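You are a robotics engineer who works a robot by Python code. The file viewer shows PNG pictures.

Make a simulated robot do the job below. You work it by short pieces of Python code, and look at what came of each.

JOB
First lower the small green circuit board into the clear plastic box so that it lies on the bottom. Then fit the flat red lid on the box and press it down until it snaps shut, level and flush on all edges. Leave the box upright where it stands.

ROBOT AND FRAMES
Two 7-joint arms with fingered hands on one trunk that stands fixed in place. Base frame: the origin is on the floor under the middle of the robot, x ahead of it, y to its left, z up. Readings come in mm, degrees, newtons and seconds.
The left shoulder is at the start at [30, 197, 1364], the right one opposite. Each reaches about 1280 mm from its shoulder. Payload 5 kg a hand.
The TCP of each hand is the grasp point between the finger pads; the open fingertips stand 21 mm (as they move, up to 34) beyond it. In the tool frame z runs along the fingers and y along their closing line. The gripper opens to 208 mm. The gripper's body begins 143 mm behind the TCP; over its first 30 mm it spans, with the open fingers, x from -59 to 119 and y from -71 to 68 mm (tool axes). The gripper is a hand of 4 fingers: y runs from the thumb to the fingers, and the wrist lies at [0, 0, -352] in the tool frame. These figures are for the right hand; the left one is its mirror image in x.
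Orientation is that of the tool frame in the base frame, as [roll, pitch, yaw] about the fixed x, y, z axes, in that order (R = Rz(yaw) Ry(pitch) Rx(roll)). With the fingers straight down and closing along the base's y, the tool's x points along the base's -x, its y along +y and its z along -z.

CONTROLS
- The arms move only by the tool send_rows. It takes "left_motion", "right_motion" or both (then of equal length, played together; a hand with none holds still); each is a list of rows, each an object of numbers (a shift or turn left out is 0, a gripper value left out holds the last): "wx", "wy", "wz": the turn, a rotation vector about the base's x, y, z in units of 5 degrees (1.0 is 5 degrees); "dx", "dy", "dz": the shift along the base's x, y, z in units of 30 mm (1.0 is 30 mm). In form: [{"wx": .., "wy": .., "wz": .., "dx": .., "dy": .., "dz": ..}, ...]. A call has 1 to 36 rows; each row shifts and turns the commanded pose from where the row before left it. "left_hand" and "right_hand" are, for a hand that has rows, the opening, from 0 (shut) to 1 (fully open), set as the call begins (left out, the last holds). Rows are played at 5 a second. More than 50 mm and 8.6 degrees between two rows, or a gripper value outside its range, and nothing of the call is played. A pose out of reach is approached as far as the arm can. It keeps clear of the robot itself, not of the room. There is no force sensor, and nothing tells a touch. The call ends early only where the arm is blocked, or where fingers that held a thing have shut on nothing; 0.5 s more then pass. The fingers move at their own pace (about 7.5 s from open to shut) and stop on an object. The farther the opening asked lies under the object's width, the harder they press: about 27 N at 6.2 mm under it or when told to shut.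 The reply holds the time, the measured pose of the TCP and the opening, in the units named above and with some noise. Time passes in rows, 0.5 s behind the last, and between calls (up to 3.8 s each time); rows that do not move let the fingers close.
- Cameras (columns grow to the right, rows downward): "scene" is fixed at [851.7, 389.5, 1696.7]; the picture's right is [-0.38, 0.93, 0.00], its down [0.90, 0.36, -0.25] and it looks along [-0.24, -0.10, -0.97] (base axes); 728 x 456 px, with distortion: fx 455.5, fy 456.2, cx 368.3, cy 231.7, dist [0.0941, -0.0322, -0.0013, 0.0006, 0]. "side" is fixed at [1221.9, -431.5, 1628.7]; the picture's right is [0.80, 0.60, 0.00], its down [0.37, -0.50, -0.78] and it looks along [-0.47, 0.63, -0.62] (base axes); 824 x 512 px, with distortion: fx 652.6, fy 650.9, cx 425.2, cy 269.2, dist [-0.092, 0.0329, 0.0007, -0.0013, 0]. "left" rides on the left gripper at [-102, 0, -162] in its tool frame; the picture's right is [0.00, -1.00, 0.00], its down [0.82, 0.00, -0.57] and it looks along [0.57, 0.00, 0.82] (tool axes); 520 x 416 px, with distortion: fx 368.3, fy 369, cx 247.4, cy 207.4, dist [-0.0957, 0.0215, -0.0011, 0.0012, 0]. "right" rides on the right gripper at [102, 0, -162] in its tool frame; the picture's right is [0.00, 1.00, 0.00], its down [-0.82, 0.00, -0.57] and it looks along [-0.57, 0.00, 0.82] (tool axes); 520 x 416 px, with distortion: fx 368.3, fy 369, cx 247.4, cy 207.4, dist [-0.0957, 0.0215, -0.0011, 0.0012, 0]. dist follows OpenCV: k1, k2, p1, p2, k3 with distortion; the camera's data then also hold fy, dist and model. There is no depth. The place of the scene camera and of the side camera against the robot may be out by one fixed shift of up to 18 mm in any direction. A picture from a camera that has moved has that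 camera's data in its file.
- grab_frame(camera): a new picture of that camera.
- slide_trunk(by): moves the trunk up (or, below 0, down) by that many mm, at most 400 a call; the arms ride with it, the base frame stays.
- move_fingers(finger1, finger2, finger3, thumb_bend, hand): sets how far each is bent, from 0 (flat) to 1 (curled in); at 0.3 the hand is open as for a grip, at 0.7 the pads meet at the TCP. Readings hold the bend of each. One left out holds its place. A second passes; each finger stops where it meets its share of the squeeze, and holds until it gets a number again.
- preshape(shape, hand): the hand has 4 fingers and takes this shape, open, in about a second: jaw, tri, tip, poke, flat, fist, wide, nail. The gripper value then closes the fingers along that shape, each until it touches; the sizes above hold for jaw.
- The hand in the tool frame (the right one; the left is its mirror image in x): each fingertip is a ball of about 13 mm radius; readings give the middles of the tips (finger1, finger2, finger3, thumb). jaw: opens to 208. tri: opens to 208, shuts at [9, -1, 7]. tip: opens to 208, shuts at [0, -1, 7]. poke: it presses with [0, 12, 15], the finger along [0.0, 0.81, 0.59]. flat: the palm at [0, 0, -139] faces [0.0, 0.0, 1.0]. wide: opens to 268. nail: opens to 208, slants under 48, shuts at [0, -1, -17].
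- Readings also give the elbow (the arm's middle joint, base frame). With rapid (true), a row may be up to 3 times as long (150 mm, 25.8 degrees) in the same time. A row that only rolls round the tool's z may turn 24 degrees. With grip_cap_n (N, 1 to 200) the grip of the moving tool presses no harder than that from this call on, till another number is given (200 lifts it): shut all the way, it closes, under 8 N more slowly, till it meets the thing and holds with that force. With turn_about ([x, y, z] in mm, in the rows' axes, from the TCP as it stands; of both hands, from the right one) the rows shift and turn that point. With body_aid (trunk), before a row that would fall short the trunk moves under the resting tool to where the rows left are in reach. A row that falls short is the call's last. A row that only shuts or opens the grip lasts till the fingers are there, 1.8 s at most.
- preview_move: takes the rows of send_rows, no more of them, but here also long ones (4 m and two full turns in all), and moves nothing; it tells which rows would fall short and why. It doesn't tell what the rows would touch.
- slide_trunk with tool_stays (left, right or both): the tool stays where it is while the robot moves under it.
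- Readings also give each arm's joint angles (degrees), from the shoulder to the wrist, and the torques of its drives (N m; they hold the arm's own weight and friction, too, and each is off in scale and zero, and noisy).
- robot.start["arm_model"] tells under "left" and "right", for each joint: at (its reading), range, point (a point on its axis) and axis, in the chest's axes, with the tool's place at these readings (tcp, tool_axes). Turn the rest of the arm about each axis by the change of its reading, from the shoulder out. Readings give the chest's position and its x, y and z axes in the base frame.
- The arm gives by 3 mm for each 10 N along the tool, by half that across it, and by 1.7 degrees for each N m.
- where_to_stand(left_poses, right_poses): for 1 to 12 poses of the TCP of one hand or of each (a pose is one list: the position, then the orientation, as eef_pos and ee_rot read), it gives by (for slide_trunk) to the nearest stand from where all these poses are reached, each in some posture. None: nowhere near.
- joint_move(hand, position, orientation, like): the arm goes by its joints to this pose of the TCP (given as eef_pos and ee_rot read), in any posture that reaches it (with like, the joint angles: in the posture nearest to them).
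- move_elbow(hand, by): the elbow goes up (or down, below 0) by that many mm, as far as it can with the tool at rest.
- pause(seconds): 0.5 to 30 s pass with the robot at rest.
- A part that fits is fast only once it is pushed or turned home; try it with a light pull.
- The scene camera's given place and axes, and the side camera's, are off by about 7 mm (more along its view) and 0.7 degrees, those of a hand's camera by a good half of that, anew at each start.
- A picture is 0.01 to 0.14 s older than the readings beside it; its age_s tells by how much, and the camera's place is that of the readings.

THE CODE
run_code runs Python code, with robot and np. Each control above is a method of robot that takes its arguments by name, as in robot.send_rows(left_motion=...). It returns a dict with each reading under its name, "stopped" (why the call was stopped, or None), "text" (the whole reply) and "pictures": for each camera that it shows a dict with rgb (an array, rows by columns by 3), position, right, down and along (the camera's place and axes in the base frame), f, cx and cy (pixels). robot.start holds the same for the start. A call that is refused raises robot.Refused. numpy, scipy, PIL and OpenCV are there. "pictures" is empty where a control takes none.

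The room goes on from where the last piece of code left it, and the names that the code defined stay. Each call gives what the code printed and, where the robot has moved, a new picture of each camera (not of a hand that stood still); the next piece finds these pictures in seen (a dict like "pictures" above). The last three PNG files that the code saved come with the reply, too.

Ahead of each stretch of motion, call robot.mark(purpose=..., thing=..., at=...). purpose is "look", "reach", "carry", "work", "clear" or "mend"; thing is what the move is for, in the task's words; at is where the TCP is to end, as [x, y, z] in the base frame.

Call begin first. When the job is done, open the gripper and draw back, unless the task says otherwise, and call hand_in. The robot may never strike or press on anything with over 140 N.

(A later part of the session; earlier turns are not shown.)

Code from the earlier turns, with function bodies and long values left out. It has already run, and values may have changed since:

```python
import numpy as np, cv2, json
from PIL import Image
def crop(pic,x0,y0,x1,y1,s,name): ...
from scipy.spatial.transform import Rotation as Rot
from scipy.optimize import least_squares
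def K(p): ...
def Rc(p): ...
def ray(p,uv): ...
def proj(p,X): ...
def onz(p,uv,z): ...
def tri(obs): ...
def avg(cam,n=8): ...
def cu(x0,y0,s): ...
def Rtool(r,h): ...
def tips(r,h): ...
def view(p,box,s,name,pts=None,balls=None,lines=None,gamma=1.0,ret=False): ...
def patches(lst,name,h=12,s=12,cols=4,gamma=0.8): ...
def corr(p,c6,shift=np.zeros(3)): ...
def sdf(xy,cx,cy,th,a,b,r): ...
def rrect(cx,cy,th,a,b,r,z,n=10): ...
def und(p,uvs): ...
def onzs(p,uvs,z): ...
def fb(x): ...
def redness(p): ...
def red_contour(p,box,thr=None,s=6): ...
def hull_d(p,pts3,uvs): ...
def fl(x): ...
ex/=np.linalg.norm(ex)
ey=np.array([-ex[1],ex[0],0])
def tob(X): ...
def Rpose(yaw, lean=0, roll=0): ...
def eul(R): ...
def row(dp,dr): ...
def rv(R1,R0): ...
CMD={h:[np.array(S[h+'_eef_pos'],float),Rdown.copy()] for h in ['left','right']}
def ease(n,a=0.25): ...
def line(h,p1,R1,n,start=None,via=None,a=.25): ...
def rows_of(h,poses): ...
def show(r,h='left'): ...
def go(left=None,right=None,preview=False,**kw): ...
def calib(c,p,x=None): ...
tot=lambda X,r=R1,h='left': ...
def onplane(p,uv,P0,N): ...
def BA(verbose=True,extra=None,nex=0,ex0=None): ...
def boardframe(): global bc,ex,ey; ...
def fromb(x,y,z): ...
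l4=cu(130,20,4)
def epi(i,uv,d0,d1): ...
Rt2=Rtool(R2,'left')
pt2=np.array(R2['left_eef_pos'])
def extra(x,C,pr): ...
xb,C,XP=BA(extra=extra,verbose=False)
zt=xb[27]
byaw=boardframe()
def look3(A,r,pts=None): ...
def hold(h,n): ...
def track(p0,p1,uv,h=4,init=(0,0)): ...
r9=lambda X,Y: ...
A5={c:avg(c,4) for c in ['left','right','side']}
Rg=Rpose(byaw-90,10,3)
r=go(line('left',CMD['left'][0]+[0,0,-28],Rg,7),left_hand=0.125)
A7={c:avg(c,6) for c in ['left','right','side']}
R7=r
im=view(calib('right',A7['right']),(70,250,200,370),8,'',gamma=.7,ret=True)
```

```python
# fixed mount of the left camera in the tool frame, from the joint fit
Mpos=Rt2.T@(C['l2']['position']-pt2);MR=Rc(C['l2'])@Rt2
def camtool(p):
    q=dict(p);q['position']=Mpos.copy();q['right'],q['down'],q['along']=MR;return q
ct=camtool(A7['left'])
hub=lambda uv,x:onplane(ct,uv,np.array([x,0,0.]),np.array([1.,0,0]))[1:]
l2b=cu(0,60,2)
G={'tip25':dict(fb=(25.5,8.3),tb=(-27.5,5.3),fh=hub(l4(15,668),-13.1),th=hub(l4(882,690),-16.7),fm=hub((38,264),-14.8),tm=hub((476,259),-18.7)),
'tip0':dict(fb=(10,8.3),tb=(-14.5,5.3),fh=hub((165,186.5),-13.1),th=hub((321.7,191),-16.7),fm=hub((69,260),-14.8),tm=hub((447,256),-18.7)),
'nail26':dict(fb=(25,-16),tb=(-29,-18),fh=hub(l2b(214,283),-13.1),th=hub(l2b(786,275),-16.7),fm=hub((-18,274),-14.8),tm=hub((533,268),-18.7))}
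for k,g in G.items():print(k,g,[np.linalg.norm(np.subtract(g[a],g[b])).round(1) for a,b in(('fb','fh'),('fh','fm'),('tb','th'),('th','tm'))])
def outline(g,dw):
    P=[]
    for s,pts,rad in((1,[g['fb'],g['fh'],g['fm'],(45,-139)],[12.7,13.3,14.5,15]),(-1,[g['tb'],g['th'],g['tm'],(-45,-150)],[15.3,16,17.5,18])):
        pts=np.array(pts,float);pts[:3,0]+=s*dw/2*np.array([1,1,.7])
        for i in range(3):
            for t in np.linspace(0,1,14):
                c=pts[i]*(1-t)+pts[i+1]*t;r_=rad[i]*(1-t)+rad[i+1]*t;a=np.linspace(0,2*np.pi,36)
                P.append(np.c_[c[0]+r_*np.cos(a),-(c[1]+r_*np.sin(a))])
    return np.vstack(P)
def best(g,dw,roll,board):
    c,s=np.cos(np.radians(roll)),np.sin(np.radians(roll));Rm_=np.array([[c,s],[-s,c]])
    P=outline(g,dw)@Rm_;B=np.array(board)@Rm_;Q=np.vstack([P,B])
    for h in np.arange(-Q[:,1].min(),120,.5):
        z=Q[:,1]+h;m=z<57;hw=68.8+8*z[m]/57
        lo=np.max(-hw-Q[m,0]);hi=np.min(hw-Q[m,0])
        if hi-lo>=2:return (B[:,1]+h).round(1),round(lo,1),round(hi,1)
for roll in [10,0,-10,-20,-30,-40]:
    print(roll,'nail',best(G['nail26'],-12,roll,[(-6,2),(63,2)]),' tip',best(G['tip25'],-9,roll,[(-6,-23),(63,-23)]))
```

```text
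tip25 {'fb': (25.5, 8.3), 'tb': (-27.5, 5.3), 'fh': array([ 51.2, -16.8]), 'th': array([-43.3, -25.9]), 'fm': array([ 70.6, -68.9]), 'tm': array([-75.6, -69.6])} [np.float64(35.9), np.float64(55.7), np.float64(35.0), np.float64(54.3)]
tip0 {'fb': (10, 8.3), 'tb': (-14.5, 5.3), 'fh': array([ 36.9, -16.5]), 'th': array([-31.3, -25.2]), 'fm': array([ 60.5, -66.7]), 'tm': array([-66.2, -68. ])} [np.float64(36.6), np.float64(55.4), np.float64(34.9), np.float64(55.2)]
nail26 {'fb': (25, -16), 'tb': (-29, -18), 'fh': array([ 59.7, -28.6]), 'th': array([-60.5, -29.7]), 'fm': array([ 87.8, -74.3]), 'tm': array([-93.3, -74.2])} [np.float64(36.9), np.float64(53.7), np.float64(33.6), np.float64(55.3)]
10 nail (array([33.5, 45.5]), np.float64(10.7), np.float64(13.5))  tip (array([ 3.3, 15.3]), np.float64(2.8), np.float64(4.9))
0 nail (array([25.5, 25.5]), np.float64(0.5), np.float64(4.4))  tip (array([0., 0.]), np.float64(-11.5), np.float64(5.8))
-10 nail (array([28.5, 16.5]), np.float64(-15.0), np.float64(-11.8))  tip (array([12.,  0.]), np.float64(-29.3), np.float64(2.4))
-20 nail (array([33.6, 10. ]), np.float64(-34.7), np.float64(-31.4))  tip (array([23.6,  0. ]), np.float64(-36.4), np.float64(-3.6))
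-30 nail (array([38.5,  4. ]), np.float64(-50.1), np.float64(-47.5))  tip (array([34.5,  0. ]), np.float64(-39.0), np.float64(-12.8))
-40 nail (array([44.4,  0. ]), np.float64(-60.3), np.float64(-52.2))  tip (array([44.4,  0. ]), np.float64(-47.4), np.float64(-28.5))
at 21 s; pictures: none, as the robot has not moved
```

```python
BM=dict(A=(-34.7,26.5,1.5),B=(34.7,26.5,1.5),C=(34.7,-26.5,1.5),D=(-34.7,-26.5,1.5),usb=(-28.2,11.1,10.6),cap=(-12.1,-18,8.3),chip=(9.8,-8,5.9))
def board_pnp(r,obs,level=True,x0=None):
    # board pose in the frame of the readings, camera by its fixed mount
    Rt=Rtool(r,'left');pt=np.array(r['left_eef_pos'])
    def f(x):
        Rb=Rot.from_euler('xyz',x[3:],degrees=True).as_matrix()
        e=np.concatenate([proj(ct,Rt.T@(Rb@BM[k]+x[:3]-pt))[0]-uv for k,uv in obs.items()])/.3
        return np.r_[e,x[3:5]/(0.2 if level else 30)]
    s=least_squares(f,x0 if x0 is not None else [pt[0]+15,pt[1]+25,zt,0,0,80]);x=s.x
    Rb=Rot.from_euler('xyz',x[3:],degrees=True).as_matrix()
    print('board',x,'res',(s.fun[:-2]*.3).round(1));print('finger,thumb,f3 in board',[(Rb.T@(t-x[:3])).round(1) for t in tips(r,'left')[[1,3,2]]])
    return x,Rb
view(A7['left'],(125,100,285,210),6,'a.png',gamma=.7)
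x7,Rb7=board_pnp(R7,dict(A=l2b(526.5,281),C=l2b(271,101),D=l2b(528.5,99),usb=l2b(503.5,244),cap=l2b(441.5,135.5),chip=l2b(364,172)))
print('table edge',[onz(C['l2'],u,zt-1) for u in [(419,66),(425,140),(431,215)]],XP['tc1'],onz(calib('left',A7['left']),l2b(908,200),zt-1))
```

```text
board [983.9 230.1 740.7  -0.1  -0.1  76.1] res [ 0.2  0.4  0.3  0.  -0.2 -0.3 -0.1 -0.1 -0.1  0.4 -0.1 -0.4]
finger,thumb,f3 in board [array([-2.5, 12.3, 44.9]), array([-56.8,  13.6,  44.3]), array([138.4,  46.2,  48.7])]
table edge [array([1003.2,   91.4,  740.5]), array([957.4,  91.8, 740.5]), array([903.6,  91.4, 740.5])] [636.9  91.5 740.3] [949.5  92.1 740.5]
at 21 s; pictures: a.png
```

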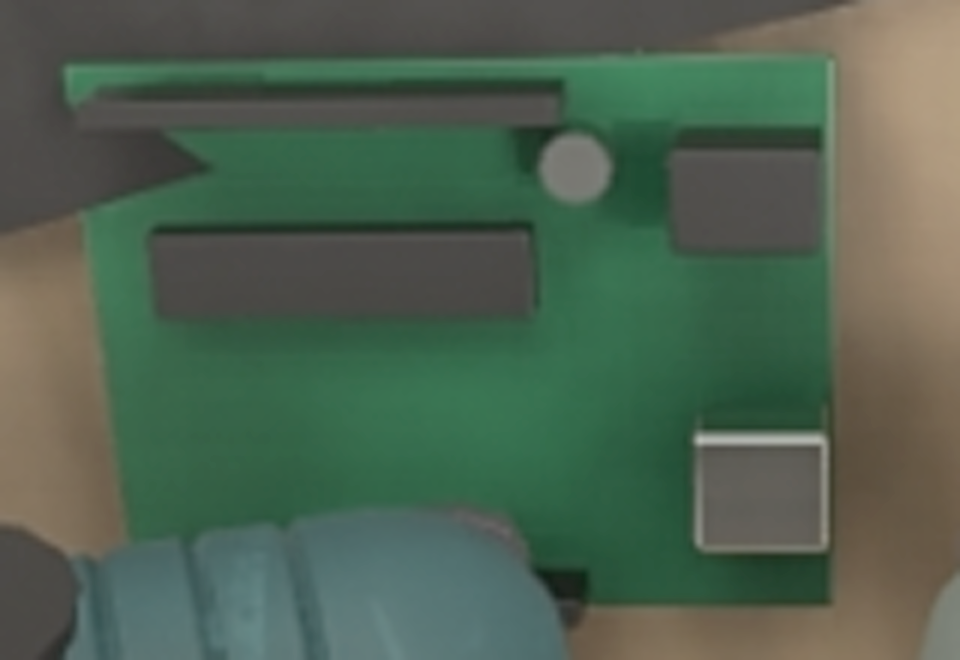

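```python
Rg=Rpose(76-90,10,4.5)
pg=CMD['left'][0]-1.9*ey+0.5*ex+[0,0,-26.5]
robot.mark(purpose='mend',thing='small green circuit board',at=[float(v) for v in pg+[0,0,4]])
r=go(line('left',pg,Rg,6,via=[pg+[0,0,14]],a=.4))
A8={c:avg(c,4) for c in ['left','right','side']};R8=r
print([tob(t) for t in tips(r,'left')])
look3(A8,r)
```

```text
t 22.8 stopped None
left pos [971.2, 204.2, 743.2] err [-0.  -1.8  4. ] roterr [-0.   0.1  0.1] w 25.8 nail [0.01, 0.71, 0.0, 0.56]
 tips [[-37.0, 161.3, -16.1], [0.7, 26.3, -16.2], [37.1, 164.0, -19.7], [0.1, -27.6, -18.7]]
 tips base [[1042.2, 350.5, 777.8], [973.8, 229.3, 761.0], [971.5, 371.5, 768.8], [961.0, 176.9, 759.4]]
 q [0.3, 92.7, -21.6, 30.1, -0.6, 46.3, 76.9] tau [-18.4, -67.87, 1.4, -16.35, -0.62, -1.39, 0.45] chest [6.7, -1.1, 1362.5]
[array([130.2, -22.3,  36.3]), array([-4.5, 12.8, 19.5]), array([132.4,  51.4,  27.3]), array([-58.4,  11.8,  17.9])]
at 23 s; pictures: scene, left, side, a.png, b.png, c.png
```

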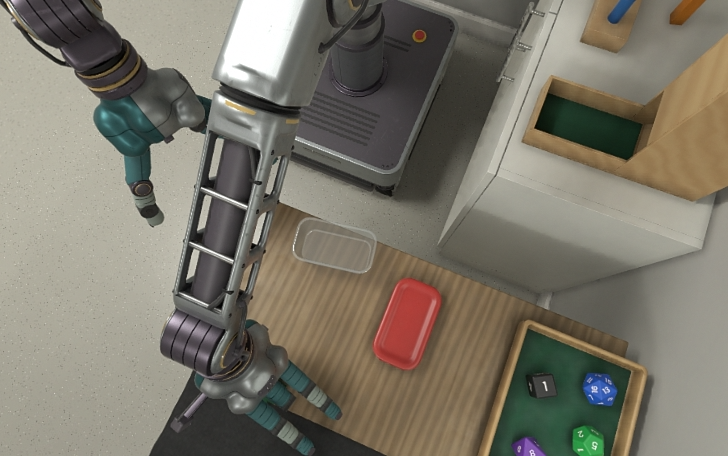

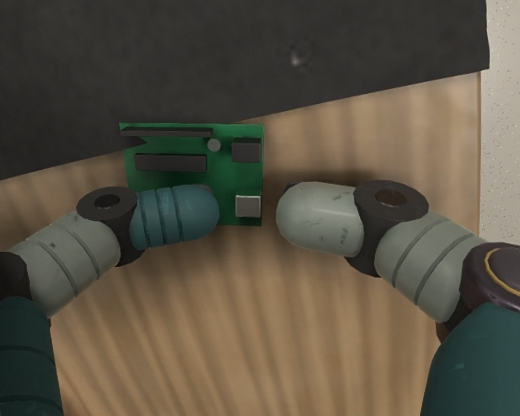

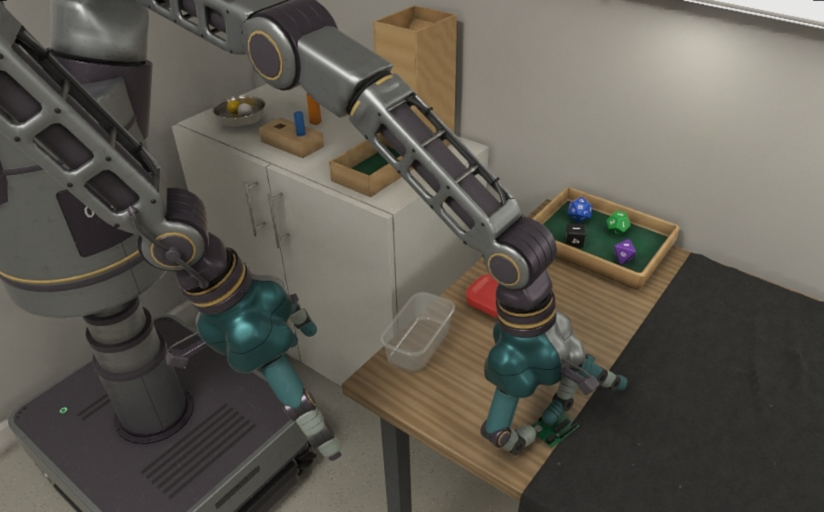

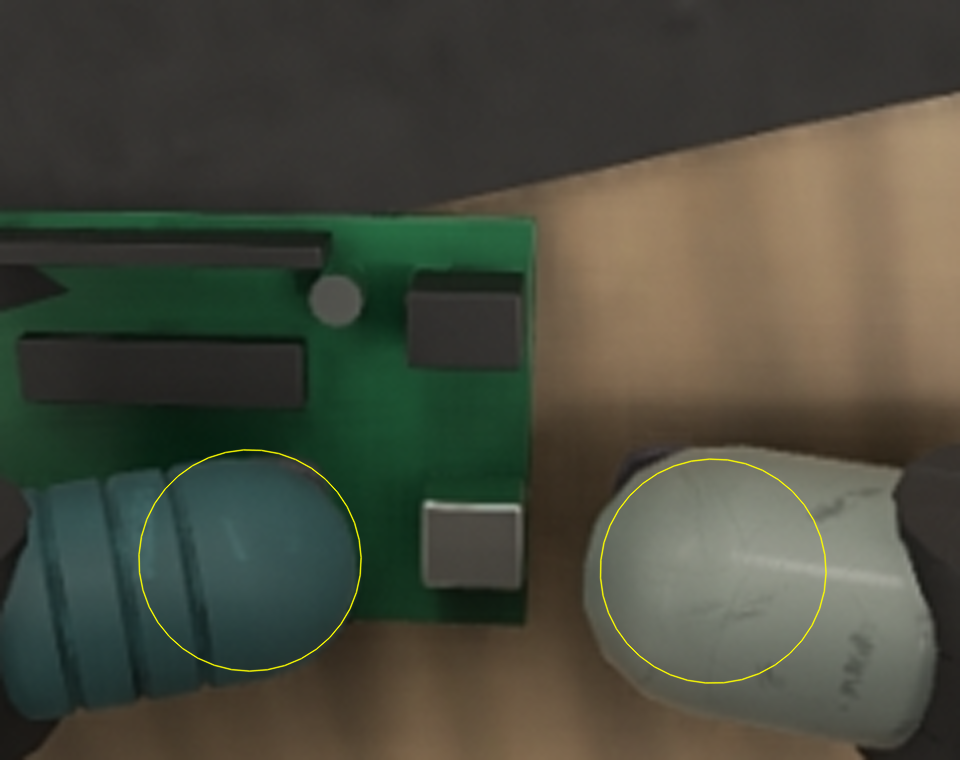

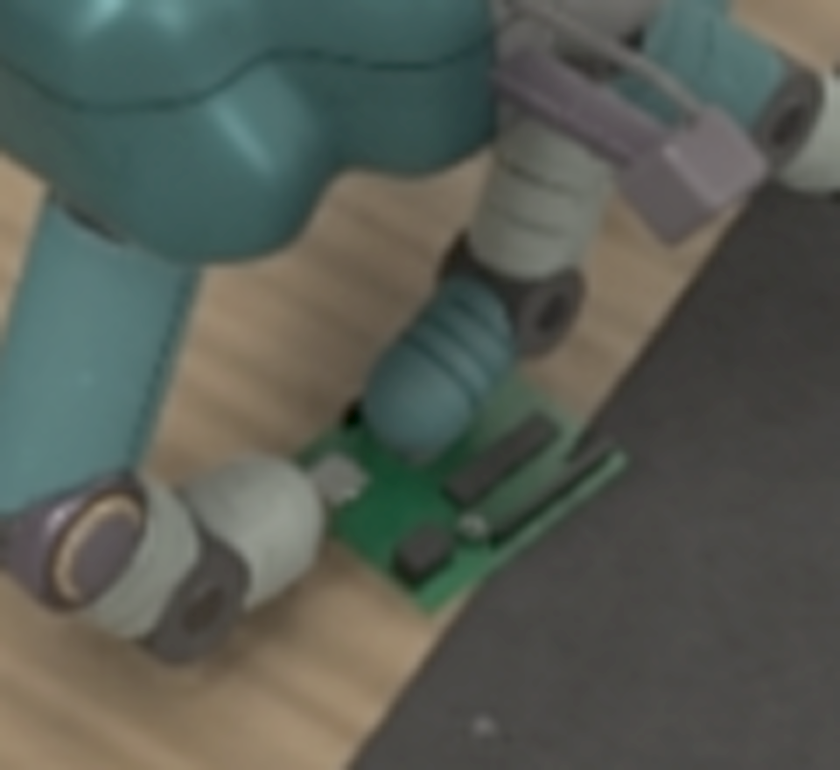

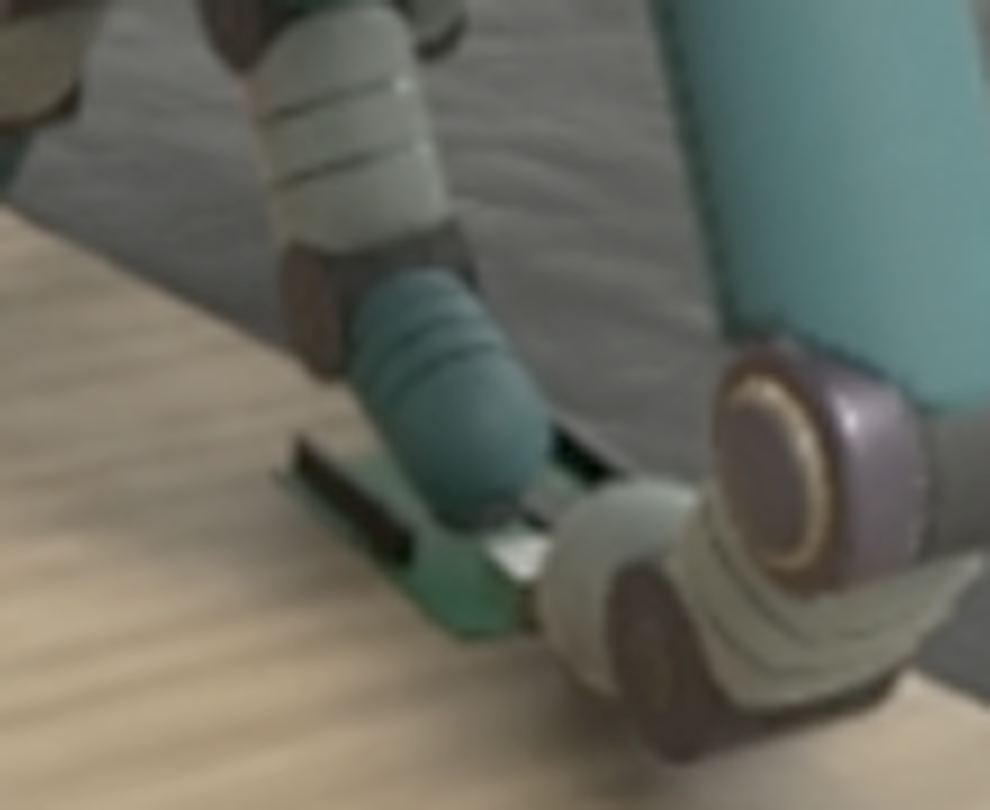

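```python
l4c=cu(130,70,4)
x8,Rb8=board_pnp(R8,dict(A=l4c(526,626),D=l4c(536,219),usb=l4c(472,545),cap=l4c(336,300),chip=l4c(163,372)))
ps=line('left',CMD['left'][0]+[0,0,-1.2],None,1);ps+=[ps[-1]]*7
r=go(ps,left_hand=0.0,grip_cap_n=6)
A9={c:avg(c,4) for c in ['left','right','side']};R9=r
print([tob(t) for t in tips(r,'left')])
look3(A9,r)
```

```text
board [985.2 228.8 741.9   0.1   0.   76. ] res [-0.  -0.2  0.2 -0.  -0.  -0.   0.   0.2 -0.2  0. ]
finger,thumb,f3 in board [array([-2.3, 11.2, 19.1]), array([-56.2,  10.9,  17.5]), array([135.2,  47.8,  27. ])]
t 24.8 stopped None
left pos [971.4, 204.2, 742.2] err [ 0.2 -1.8  4.2] roterr [0.  0.1 0.1] w 3.4 nail [0.16, 0.74, 0.13, 0.6]
 tips [[-36.5, 139.2, -1.8], [0.8, 13.4, -15.1], [37.5, 143.8, -3.7], [0.5, -19.3, -18.2]]
 tips base [[1039.2, 329.7, 761.2], [971.0, 216.9, 757.9], [969.4, 352.6, 750.7], [962.9, 185.0, 758.5]]
 q [0.4, 93.1, -21.7, 29.5, -0.7, 46.5, 77.0] tau [-18.25, -64.7, 0.78, -16.02, -0.29, -1.24, 0.42] chest [6.5, -1.0, 1362.5]
[array([109.3, -24.7,  19.7]), array([-17.2,  12.3,  16.4]), array([113.6,  48.6,   9.2]), array([-50.1,  12. ,  16.9])]
at 25 s; pictures: scene, left, side, a.png, b.png, c.png
```

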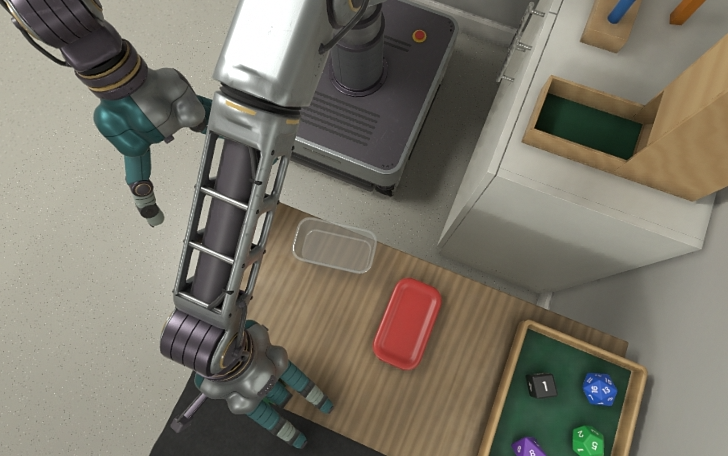

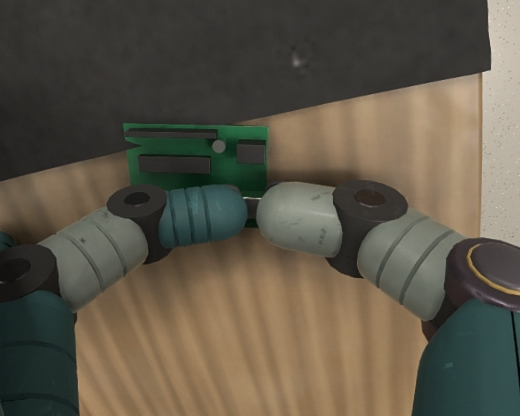

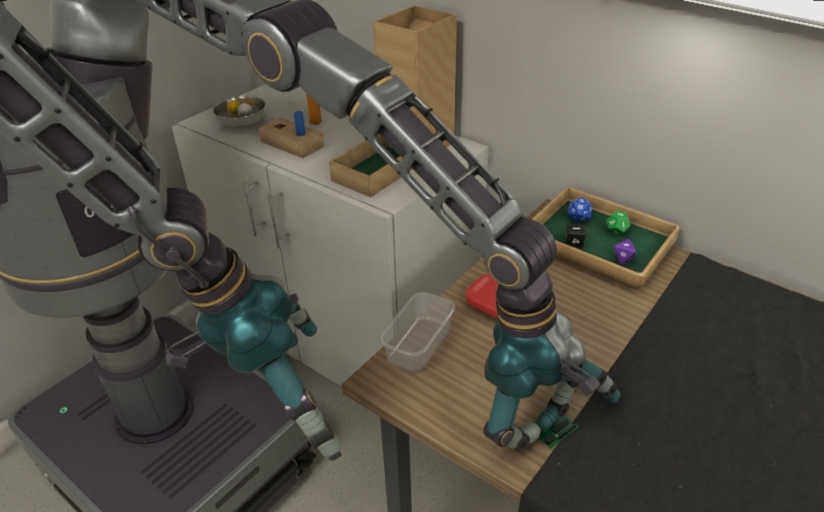

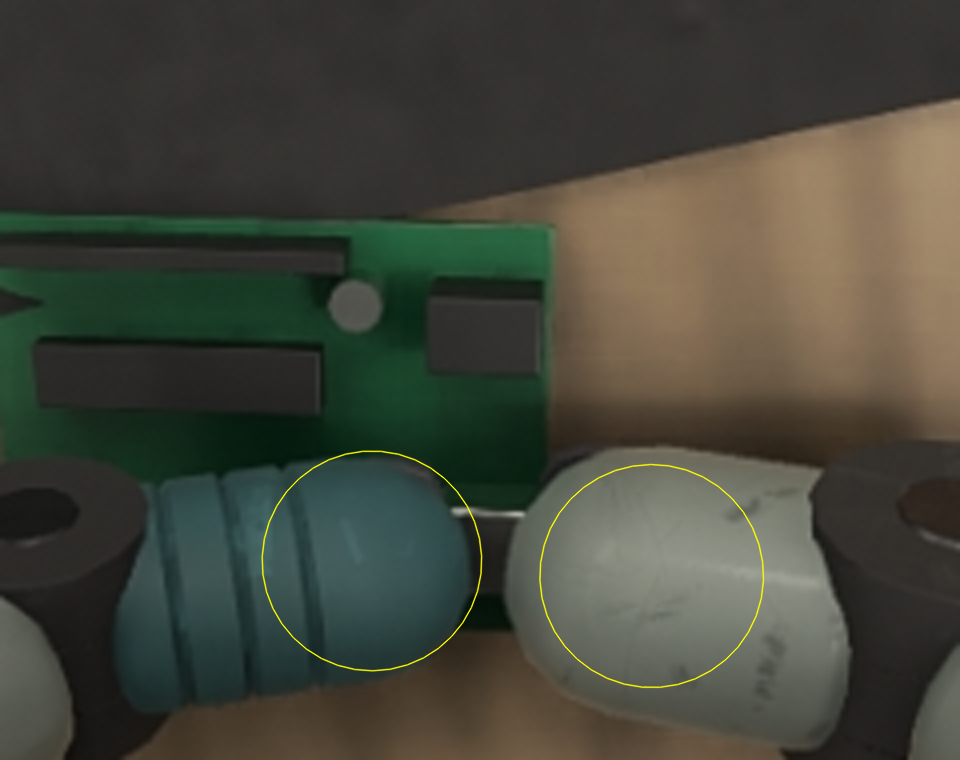

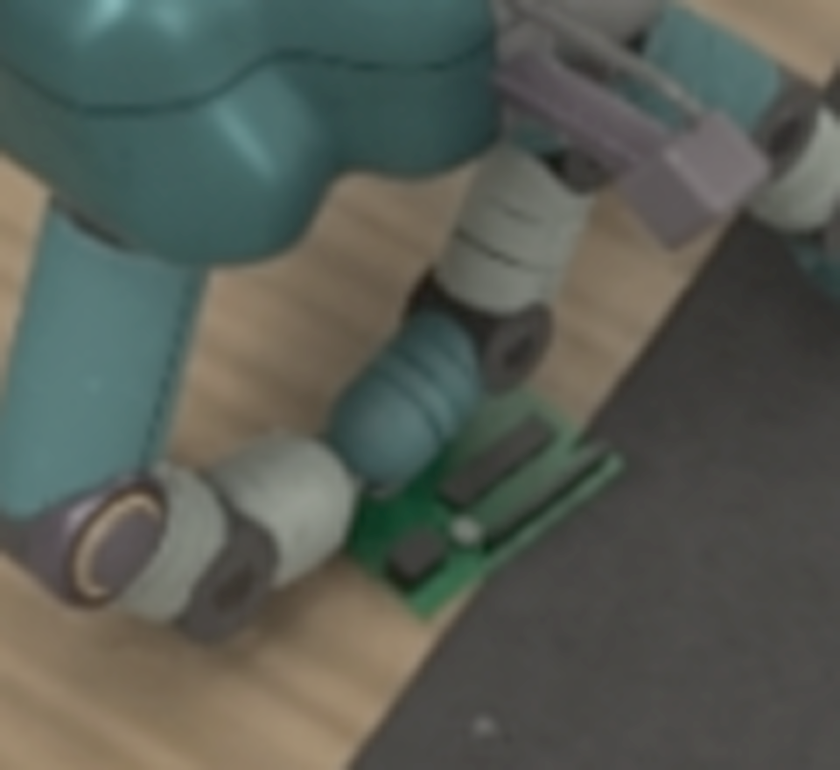

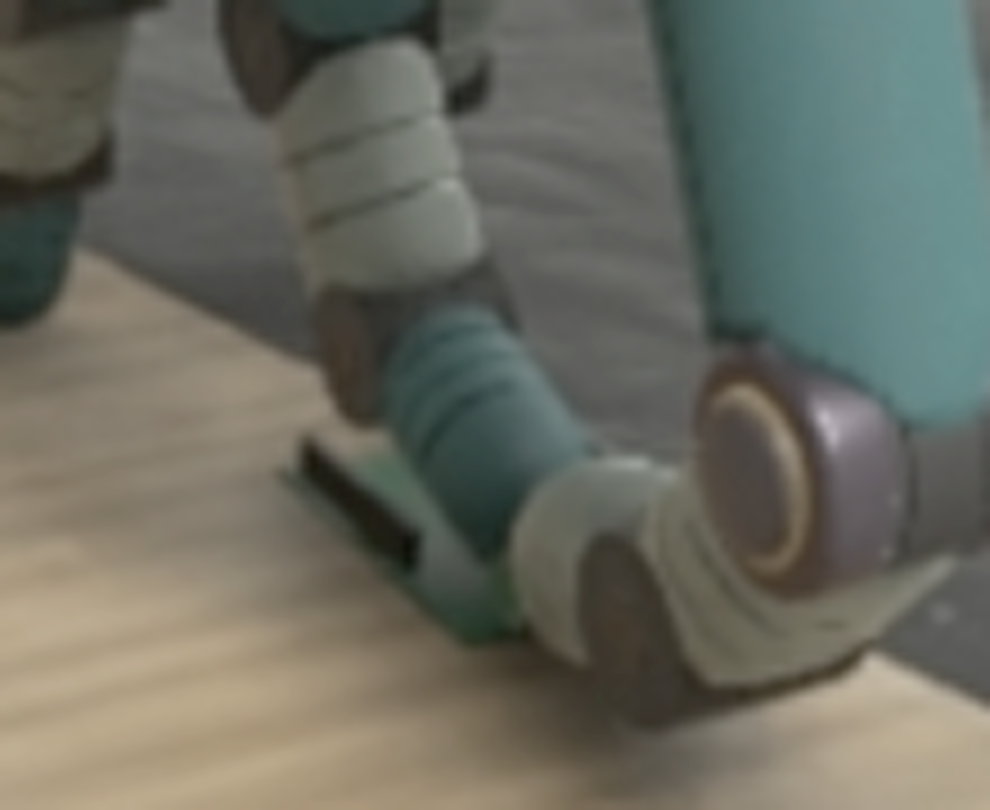

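```python
x9,Rb9=board_pnp(R9,dict(D=l4c(554,227),cap=l4c(355,305),chip=l4c(179,378),C=(123.3,123.3)))
Rz=lambda a:Rot.from_euler('z',a,degrees=True).as_matrix()
dyaw=90-x9[5];bt=np.array([888.,82.5+34.7,x9[2]])
tcp=np.array(R9['left_eef_pos']);tcp_t=bt+Rz(dyaw)@(tcp-x9[:3]);d=tcp_t-tcp;print(tcp_t,dyaw)
p0,R0=CMD['left'];pset=p0+d;Rset=Rz(dyaw)@R0
robot.mark(purpose='carry',thing='small green circuit board',at=[float(v) for v in tcp_t])
ps=[(p0+[0,0,4],R0),(p0+[0,0,10],R0)]
ps+=line('left',pset+[0,0,7],Rset,12,start=ps[-1],via=[p0+[0,0,20],pset+[0,0,20]])
r=go(ps)
A10={c:avg(c,4) for c in ['left','right','side']};R10=r
view(A10['left'],(110,90,350,260),4,'a.png',gamma=.8)
im=view(A10['right'],(60,130,320,330),4,'',gamma=.8,ret=True);Image.fromarray(im[::-1,::-1]).save('c.png')
```

```text
board [984.3 226.9 741.4   0.   -0.1  76. ] res [ 0.2 -0.4 -0.3  0.5 -0.1  0.   0.3 -0.2]
finger,thumb,f3 in board [array([-13. ,  10.5,  16.6]), array([-45.8,  10.7,  17.1]), array([118.3,  44.9,   9.1])]
[880.9  92.  742.2] 14.02271808030656
t 27.9 stopped None
left pos [880.7, 91.9, 750.7] err [-0.1 -2.   5.7] roterr [ 0.6  0.6 -0.3] w 2.6 nail [0.25, 0.74, 0.23, 0.6]
 tips [[-36.6, 125.8, 6.5], [0.8, 13.4, -15.1], [37.0, 127.4, 5.2], [0.5, -19.3, -18.2]]
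 tips base [[918.6, 217.0, 761.5], [877.5, 103.9, 766.6], [845.8, 220.0, 750.9], [877.1, 71.1, 766.8]]
 q [-16.9, 85.2, -28.3, 60.1, 3.0, 31.9, 100.1] tau [-16.44, -61.16, -3.34, -13.09, -0.2, -0.78, 0.44] chest [7.9, -0.7, 1363.7]
at 28 s; pictures: scene, left, side, a.png, c.png
```

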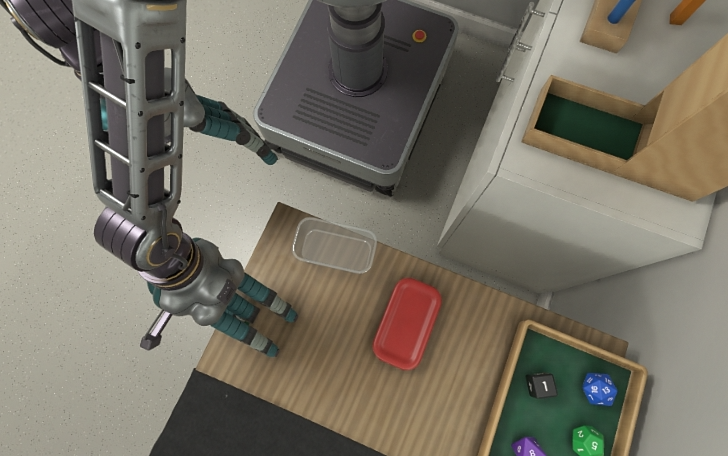

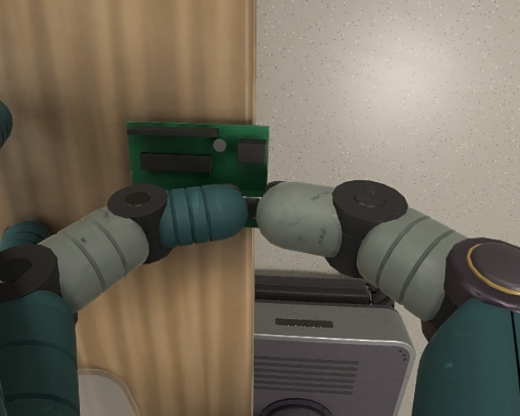

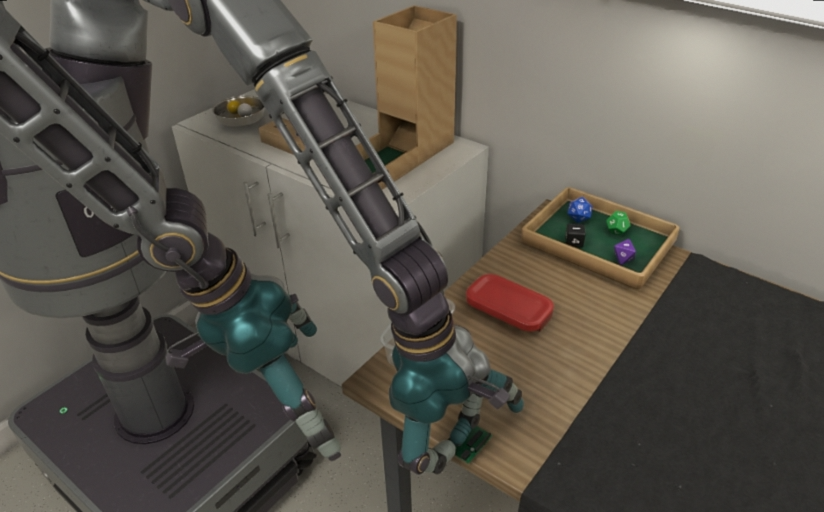

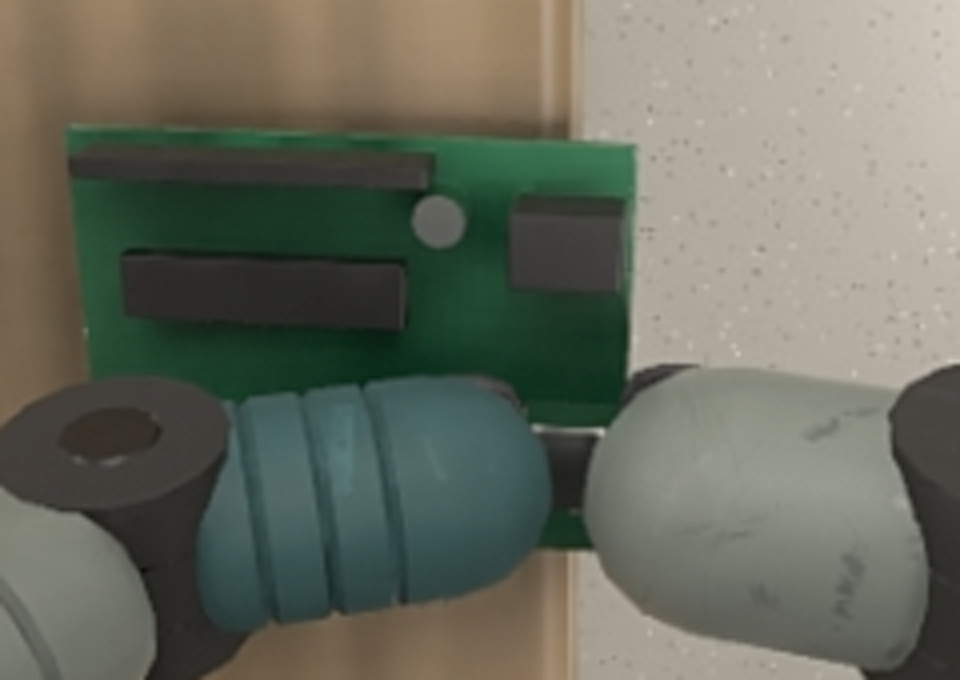

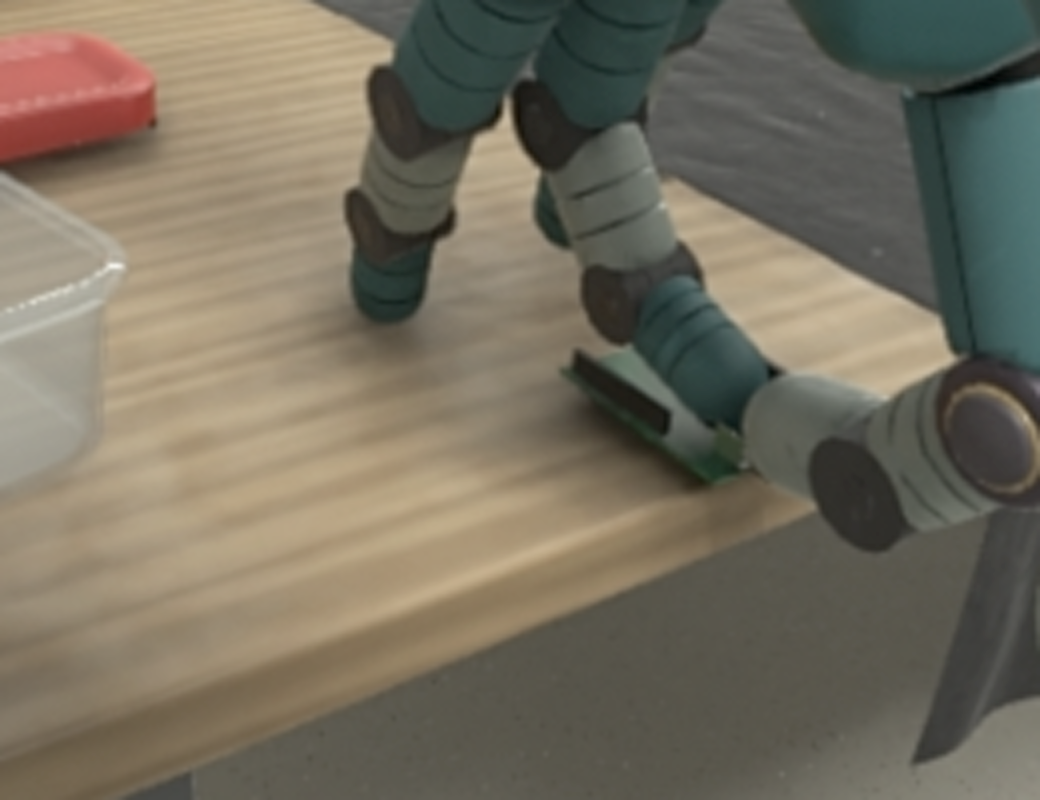

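```python
l4d=cu(110,90,4)
x10,Rb10=board_pnp(R10,dict(D=l4d(637,145),cap=l4d(438.5,221.5),chip=l4d(264,292),C=l4d(67,125),usb=l4d(560,471)),level=False,x0=[888,117,748,0,0,90])
print([(Rb10@np.array([a,b,0])+x10[:3]).round(1) for a in(-34.7,34.7) for b in (-26.5,26.5)])
```

```text
board [887.6 117.4 748.5   4.   -0.1  88.5] res [-0.1  0.6 -0.5 -0.  -0.6 -0.3  0.3 -0.1  1.  -0.2]
finger,thumb,f3 in board [array([-13.6,  11. ,  17.4]), array([-46.5,  10.6,  17.7]), array([101.5,  44.5,  -0.9])]
[array([913.2,  82. , 746.6]), array([860.3,  83.4, 750.3]), array([914.9, 151.4, 746.7]), array([862.1, 152.7, 750.4])]
at 28 s; pictures: none, as the robot has not moved
```

```python
robot.mark(purpose='carry',thing='small green circuit board',at=[881.,92.,743.5])
r=go(line('left',CMD['left'][0]+[0,0,-7.5],None,3))
robot.mark(purpose='reach',thing='small green circuit board',at=[877.,88.,795.])
ps=hold('left',3)+[(CMD['left'][0]+[0,0,4],CMD['left'][1])]
Rg=Rpose(-1,0,16)
ps+=line('left',CMD['left'][0]+[-3,-5,52],Rg,7,start=ps[-1])
r=go(ps,left_hand=0.2)
A11={c:avg(c,4) for c in ['left','right','side']};R11=r
view(A11['left'],(110,50,350,220),4,'a.png',gamma=.8)
im=view(A11['right'],(60,130,320,330),4,'',gamma=.8,ret=True);Image.fromarray(im[::-1,::-1]).save('c.png')
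```

```text
t 28.9 stopped None
left pos [880.4, 90.7, 746.2] err [-0.4 -3.2  8.7] roterr [ 1.8  0.8 -0.2] w 2.6 nail [0.25, 0.74, 0.23, 0.6]
 tips [[-36.6, 125.8, 6.5], [0.8, 13.4, -15.1], [36.4, 128.8, 3.5], [0.5, -19.3, -18.2]]
 tips base [[918.2, 215.6, 759.5], [877.3, 102.4, 762.4], [845.7, 219.9, 751.2], [876.9, 69.6, 761.9]]
 q [-17.4, 86.5, -29.4, 58.6, 2.8, 33.1, 101.3] tau [-13.68, -57.4, -3.3, -11.34, -0.37, -0.66, 0.57] chest [7.4, -1.2, 1363.8]
t 33.3 stopped None
left pos [877.1, 87.5, 792.5] err [-0.7 -1.4  3. ] roterr [-0.1  0.1  0. ] w 41.1 nail [0.0, 0.67, 0.0, 0.52]
 tips [[-37.0, 162.4, -18.0], [0.1, 34.3, -14.5], [37.0, 164.2, -20.1], [-0.2, -36.1, -18.4]]
 tips base [[916.8, 238.1, 854.2], [877.5, 116.5, 815.8], [842.9, 240.5, 856.9], [876.6, 47.7, 800.3]]
 q [-18.7, 92.4, -32.9, 40.2, -1.7, 58.3, 106.9] tau [-17.19, -66.05, -4.76, -15.27, -1.62, 0.03, 0.36] chest [6.3, -0.2, 1360.9]
at 33 s; pictures: scene, left, side, a.png, c.png
```

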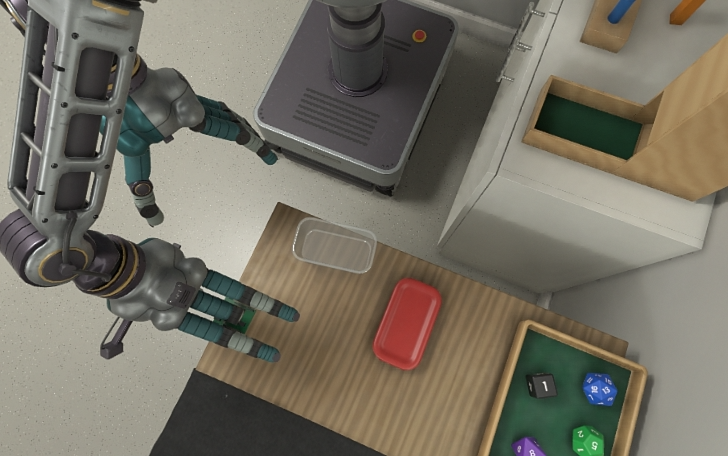

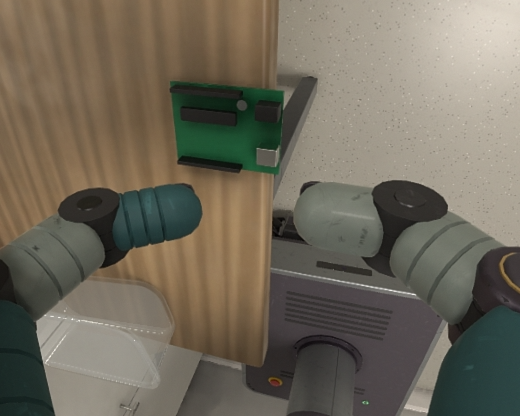

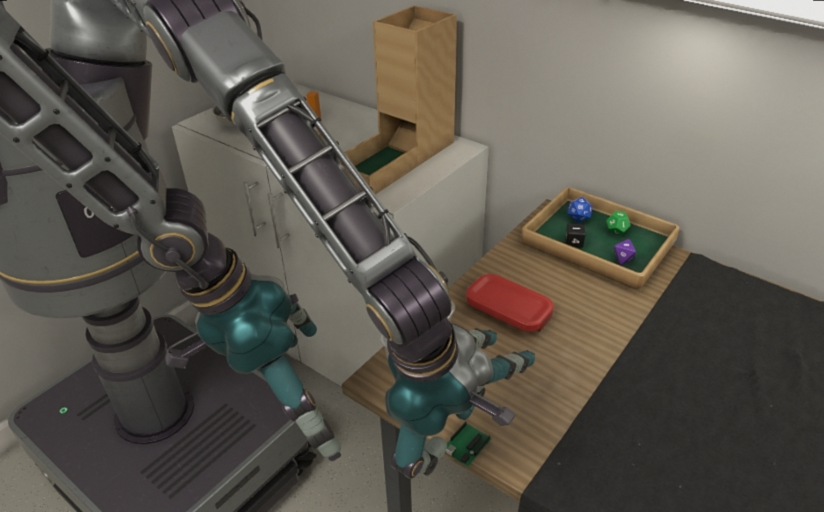

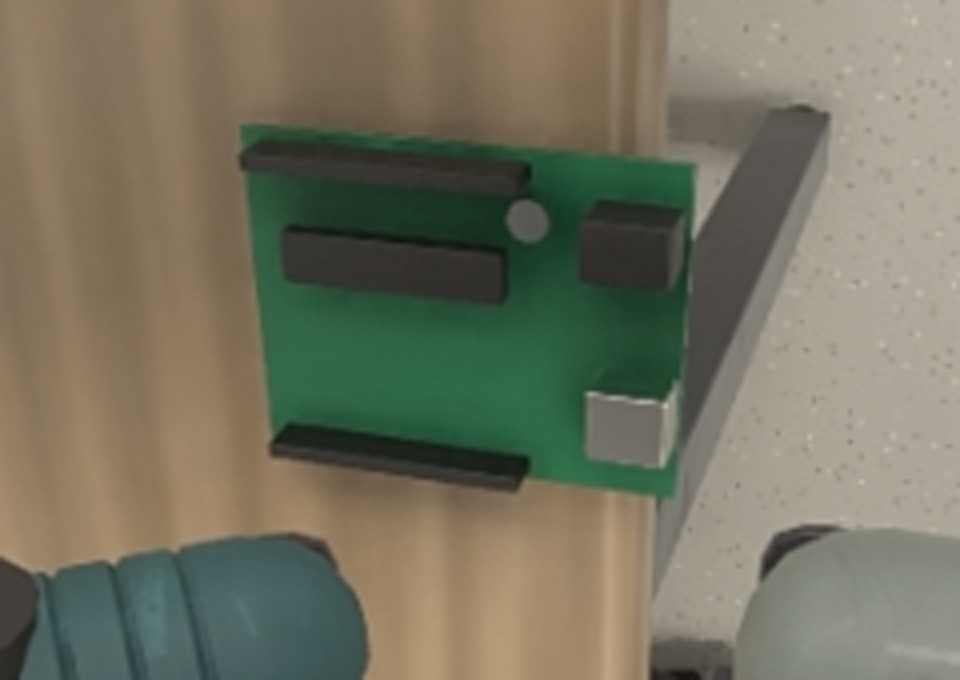

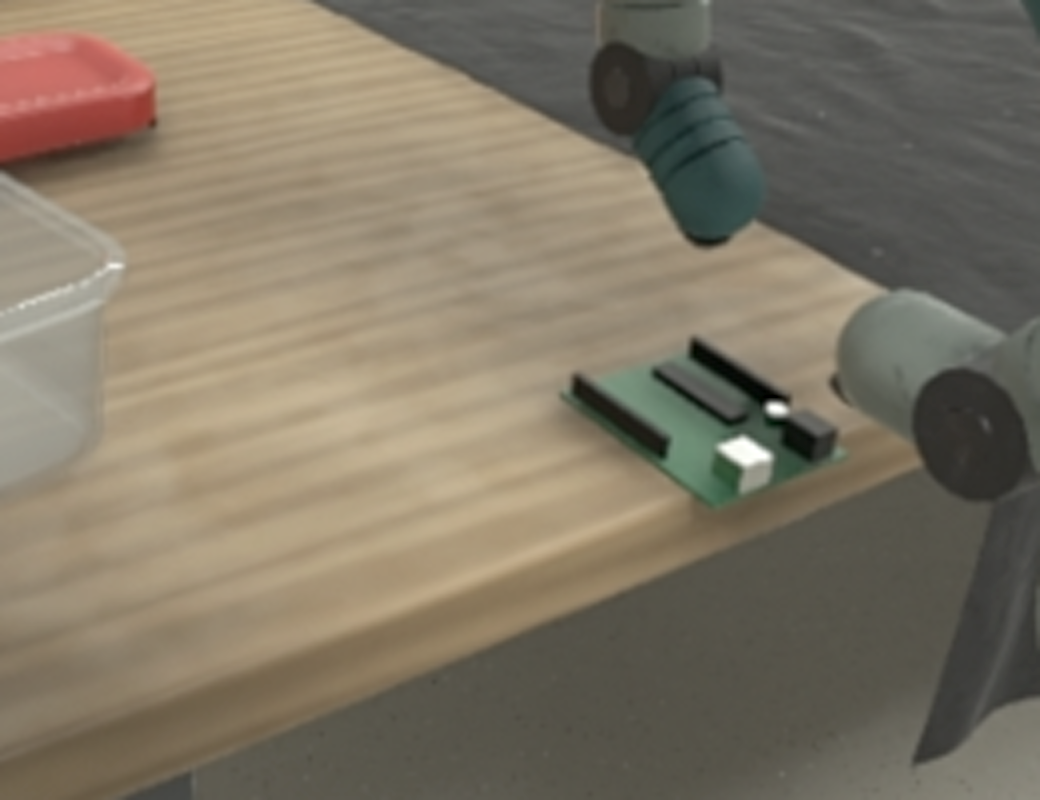

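```python
l4e=cu(110,50,4)
x11,Rb11=board_pnp(R11,dict(A=l4e(674,498),D=l4e(697,165),C=l4e(239,123),cap=l4e(527.5,221),chip=l4e(392,271),usb=l4e(625,429)),x0=[888,120,742,0,0,90])
def grasp_tcp(x,Rb,Rg,fb=(-4.9,10,18.4)): return x[:3]+Rb@np.array(fb)-Rg@np.array([0,25.3,8.3])
Rg=Rpose(x11[5]-90,0,16)
tg=grasp_tcp(x11,Rb11,Rg);bias=np.array(R11['left_eef_pos'])-CMD['left'][0];print(tg,bias)
robot.mark(purpose='reach',thing='small green circuit board',at=[float(v) for v in tg])
r=robot.preshape(shape='tip',hand='left')
r=go(line('left',tg-bias+[0,0,17],Rg,20),left_hand=0.12)
A12={c:avg(c,4) for c in ['left','right','side']};R12=r
view(A12['left'],(110,70,350,240),4,'a.png',gamma=.8)
im=view(A12['right'],(60,150,220,290),6,'',gamma=.8,ret=True);Image.fromarray(im[::-1,::-1]).save('c.png')
```

```text
board [887.8 115.7 740.8   0.1  -0.1  88.8] res [ 0.3 -0.1 -0.1 -0.   0.3  0.1 -0.3  0.5 -0.4 -0.7  0.2  0.3]
finger,thumb,f3 in board [array([ 0.8, 10.4, 75. ]), array([-68. ,   9.9,  59.6]), array([124.1,  47.7, 115.7])]
[877.2  84.3 760.2] [-0.7 -1.4  3. ]
t 42.0 stopped None
left pos [876.7, 84.4, 777.5] err [-1.1 -1.3  3.3] roterr [-0.1  0.1  0.2] w 24.5 tip [0.0, 0.65, 0.0, 0.65]
 tips [[-37.2, 163.3, -19.3], [-0.3, 24.0, 7.9], [36.3, 161.5, -16.0], [-0.3, -28.2, 5.9]]
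 tips base [[916.7, 235.5, 840.7], [877.4, 109.6, 776.5], [843.1, 235.9, 837.2], [876.5, 58.9, 764.1]]
 q [-18.0, 94.2, -32.9, 37.8, -1.7, 58.7, 107.3] tau [-17.61, -65.87, -3.73, -15.43, -1.62, -0.05, 0.3] chest [6.3, -0.3, 1360.9]
at 42 s; pictures: scene, left, side, a.png, c.png
```

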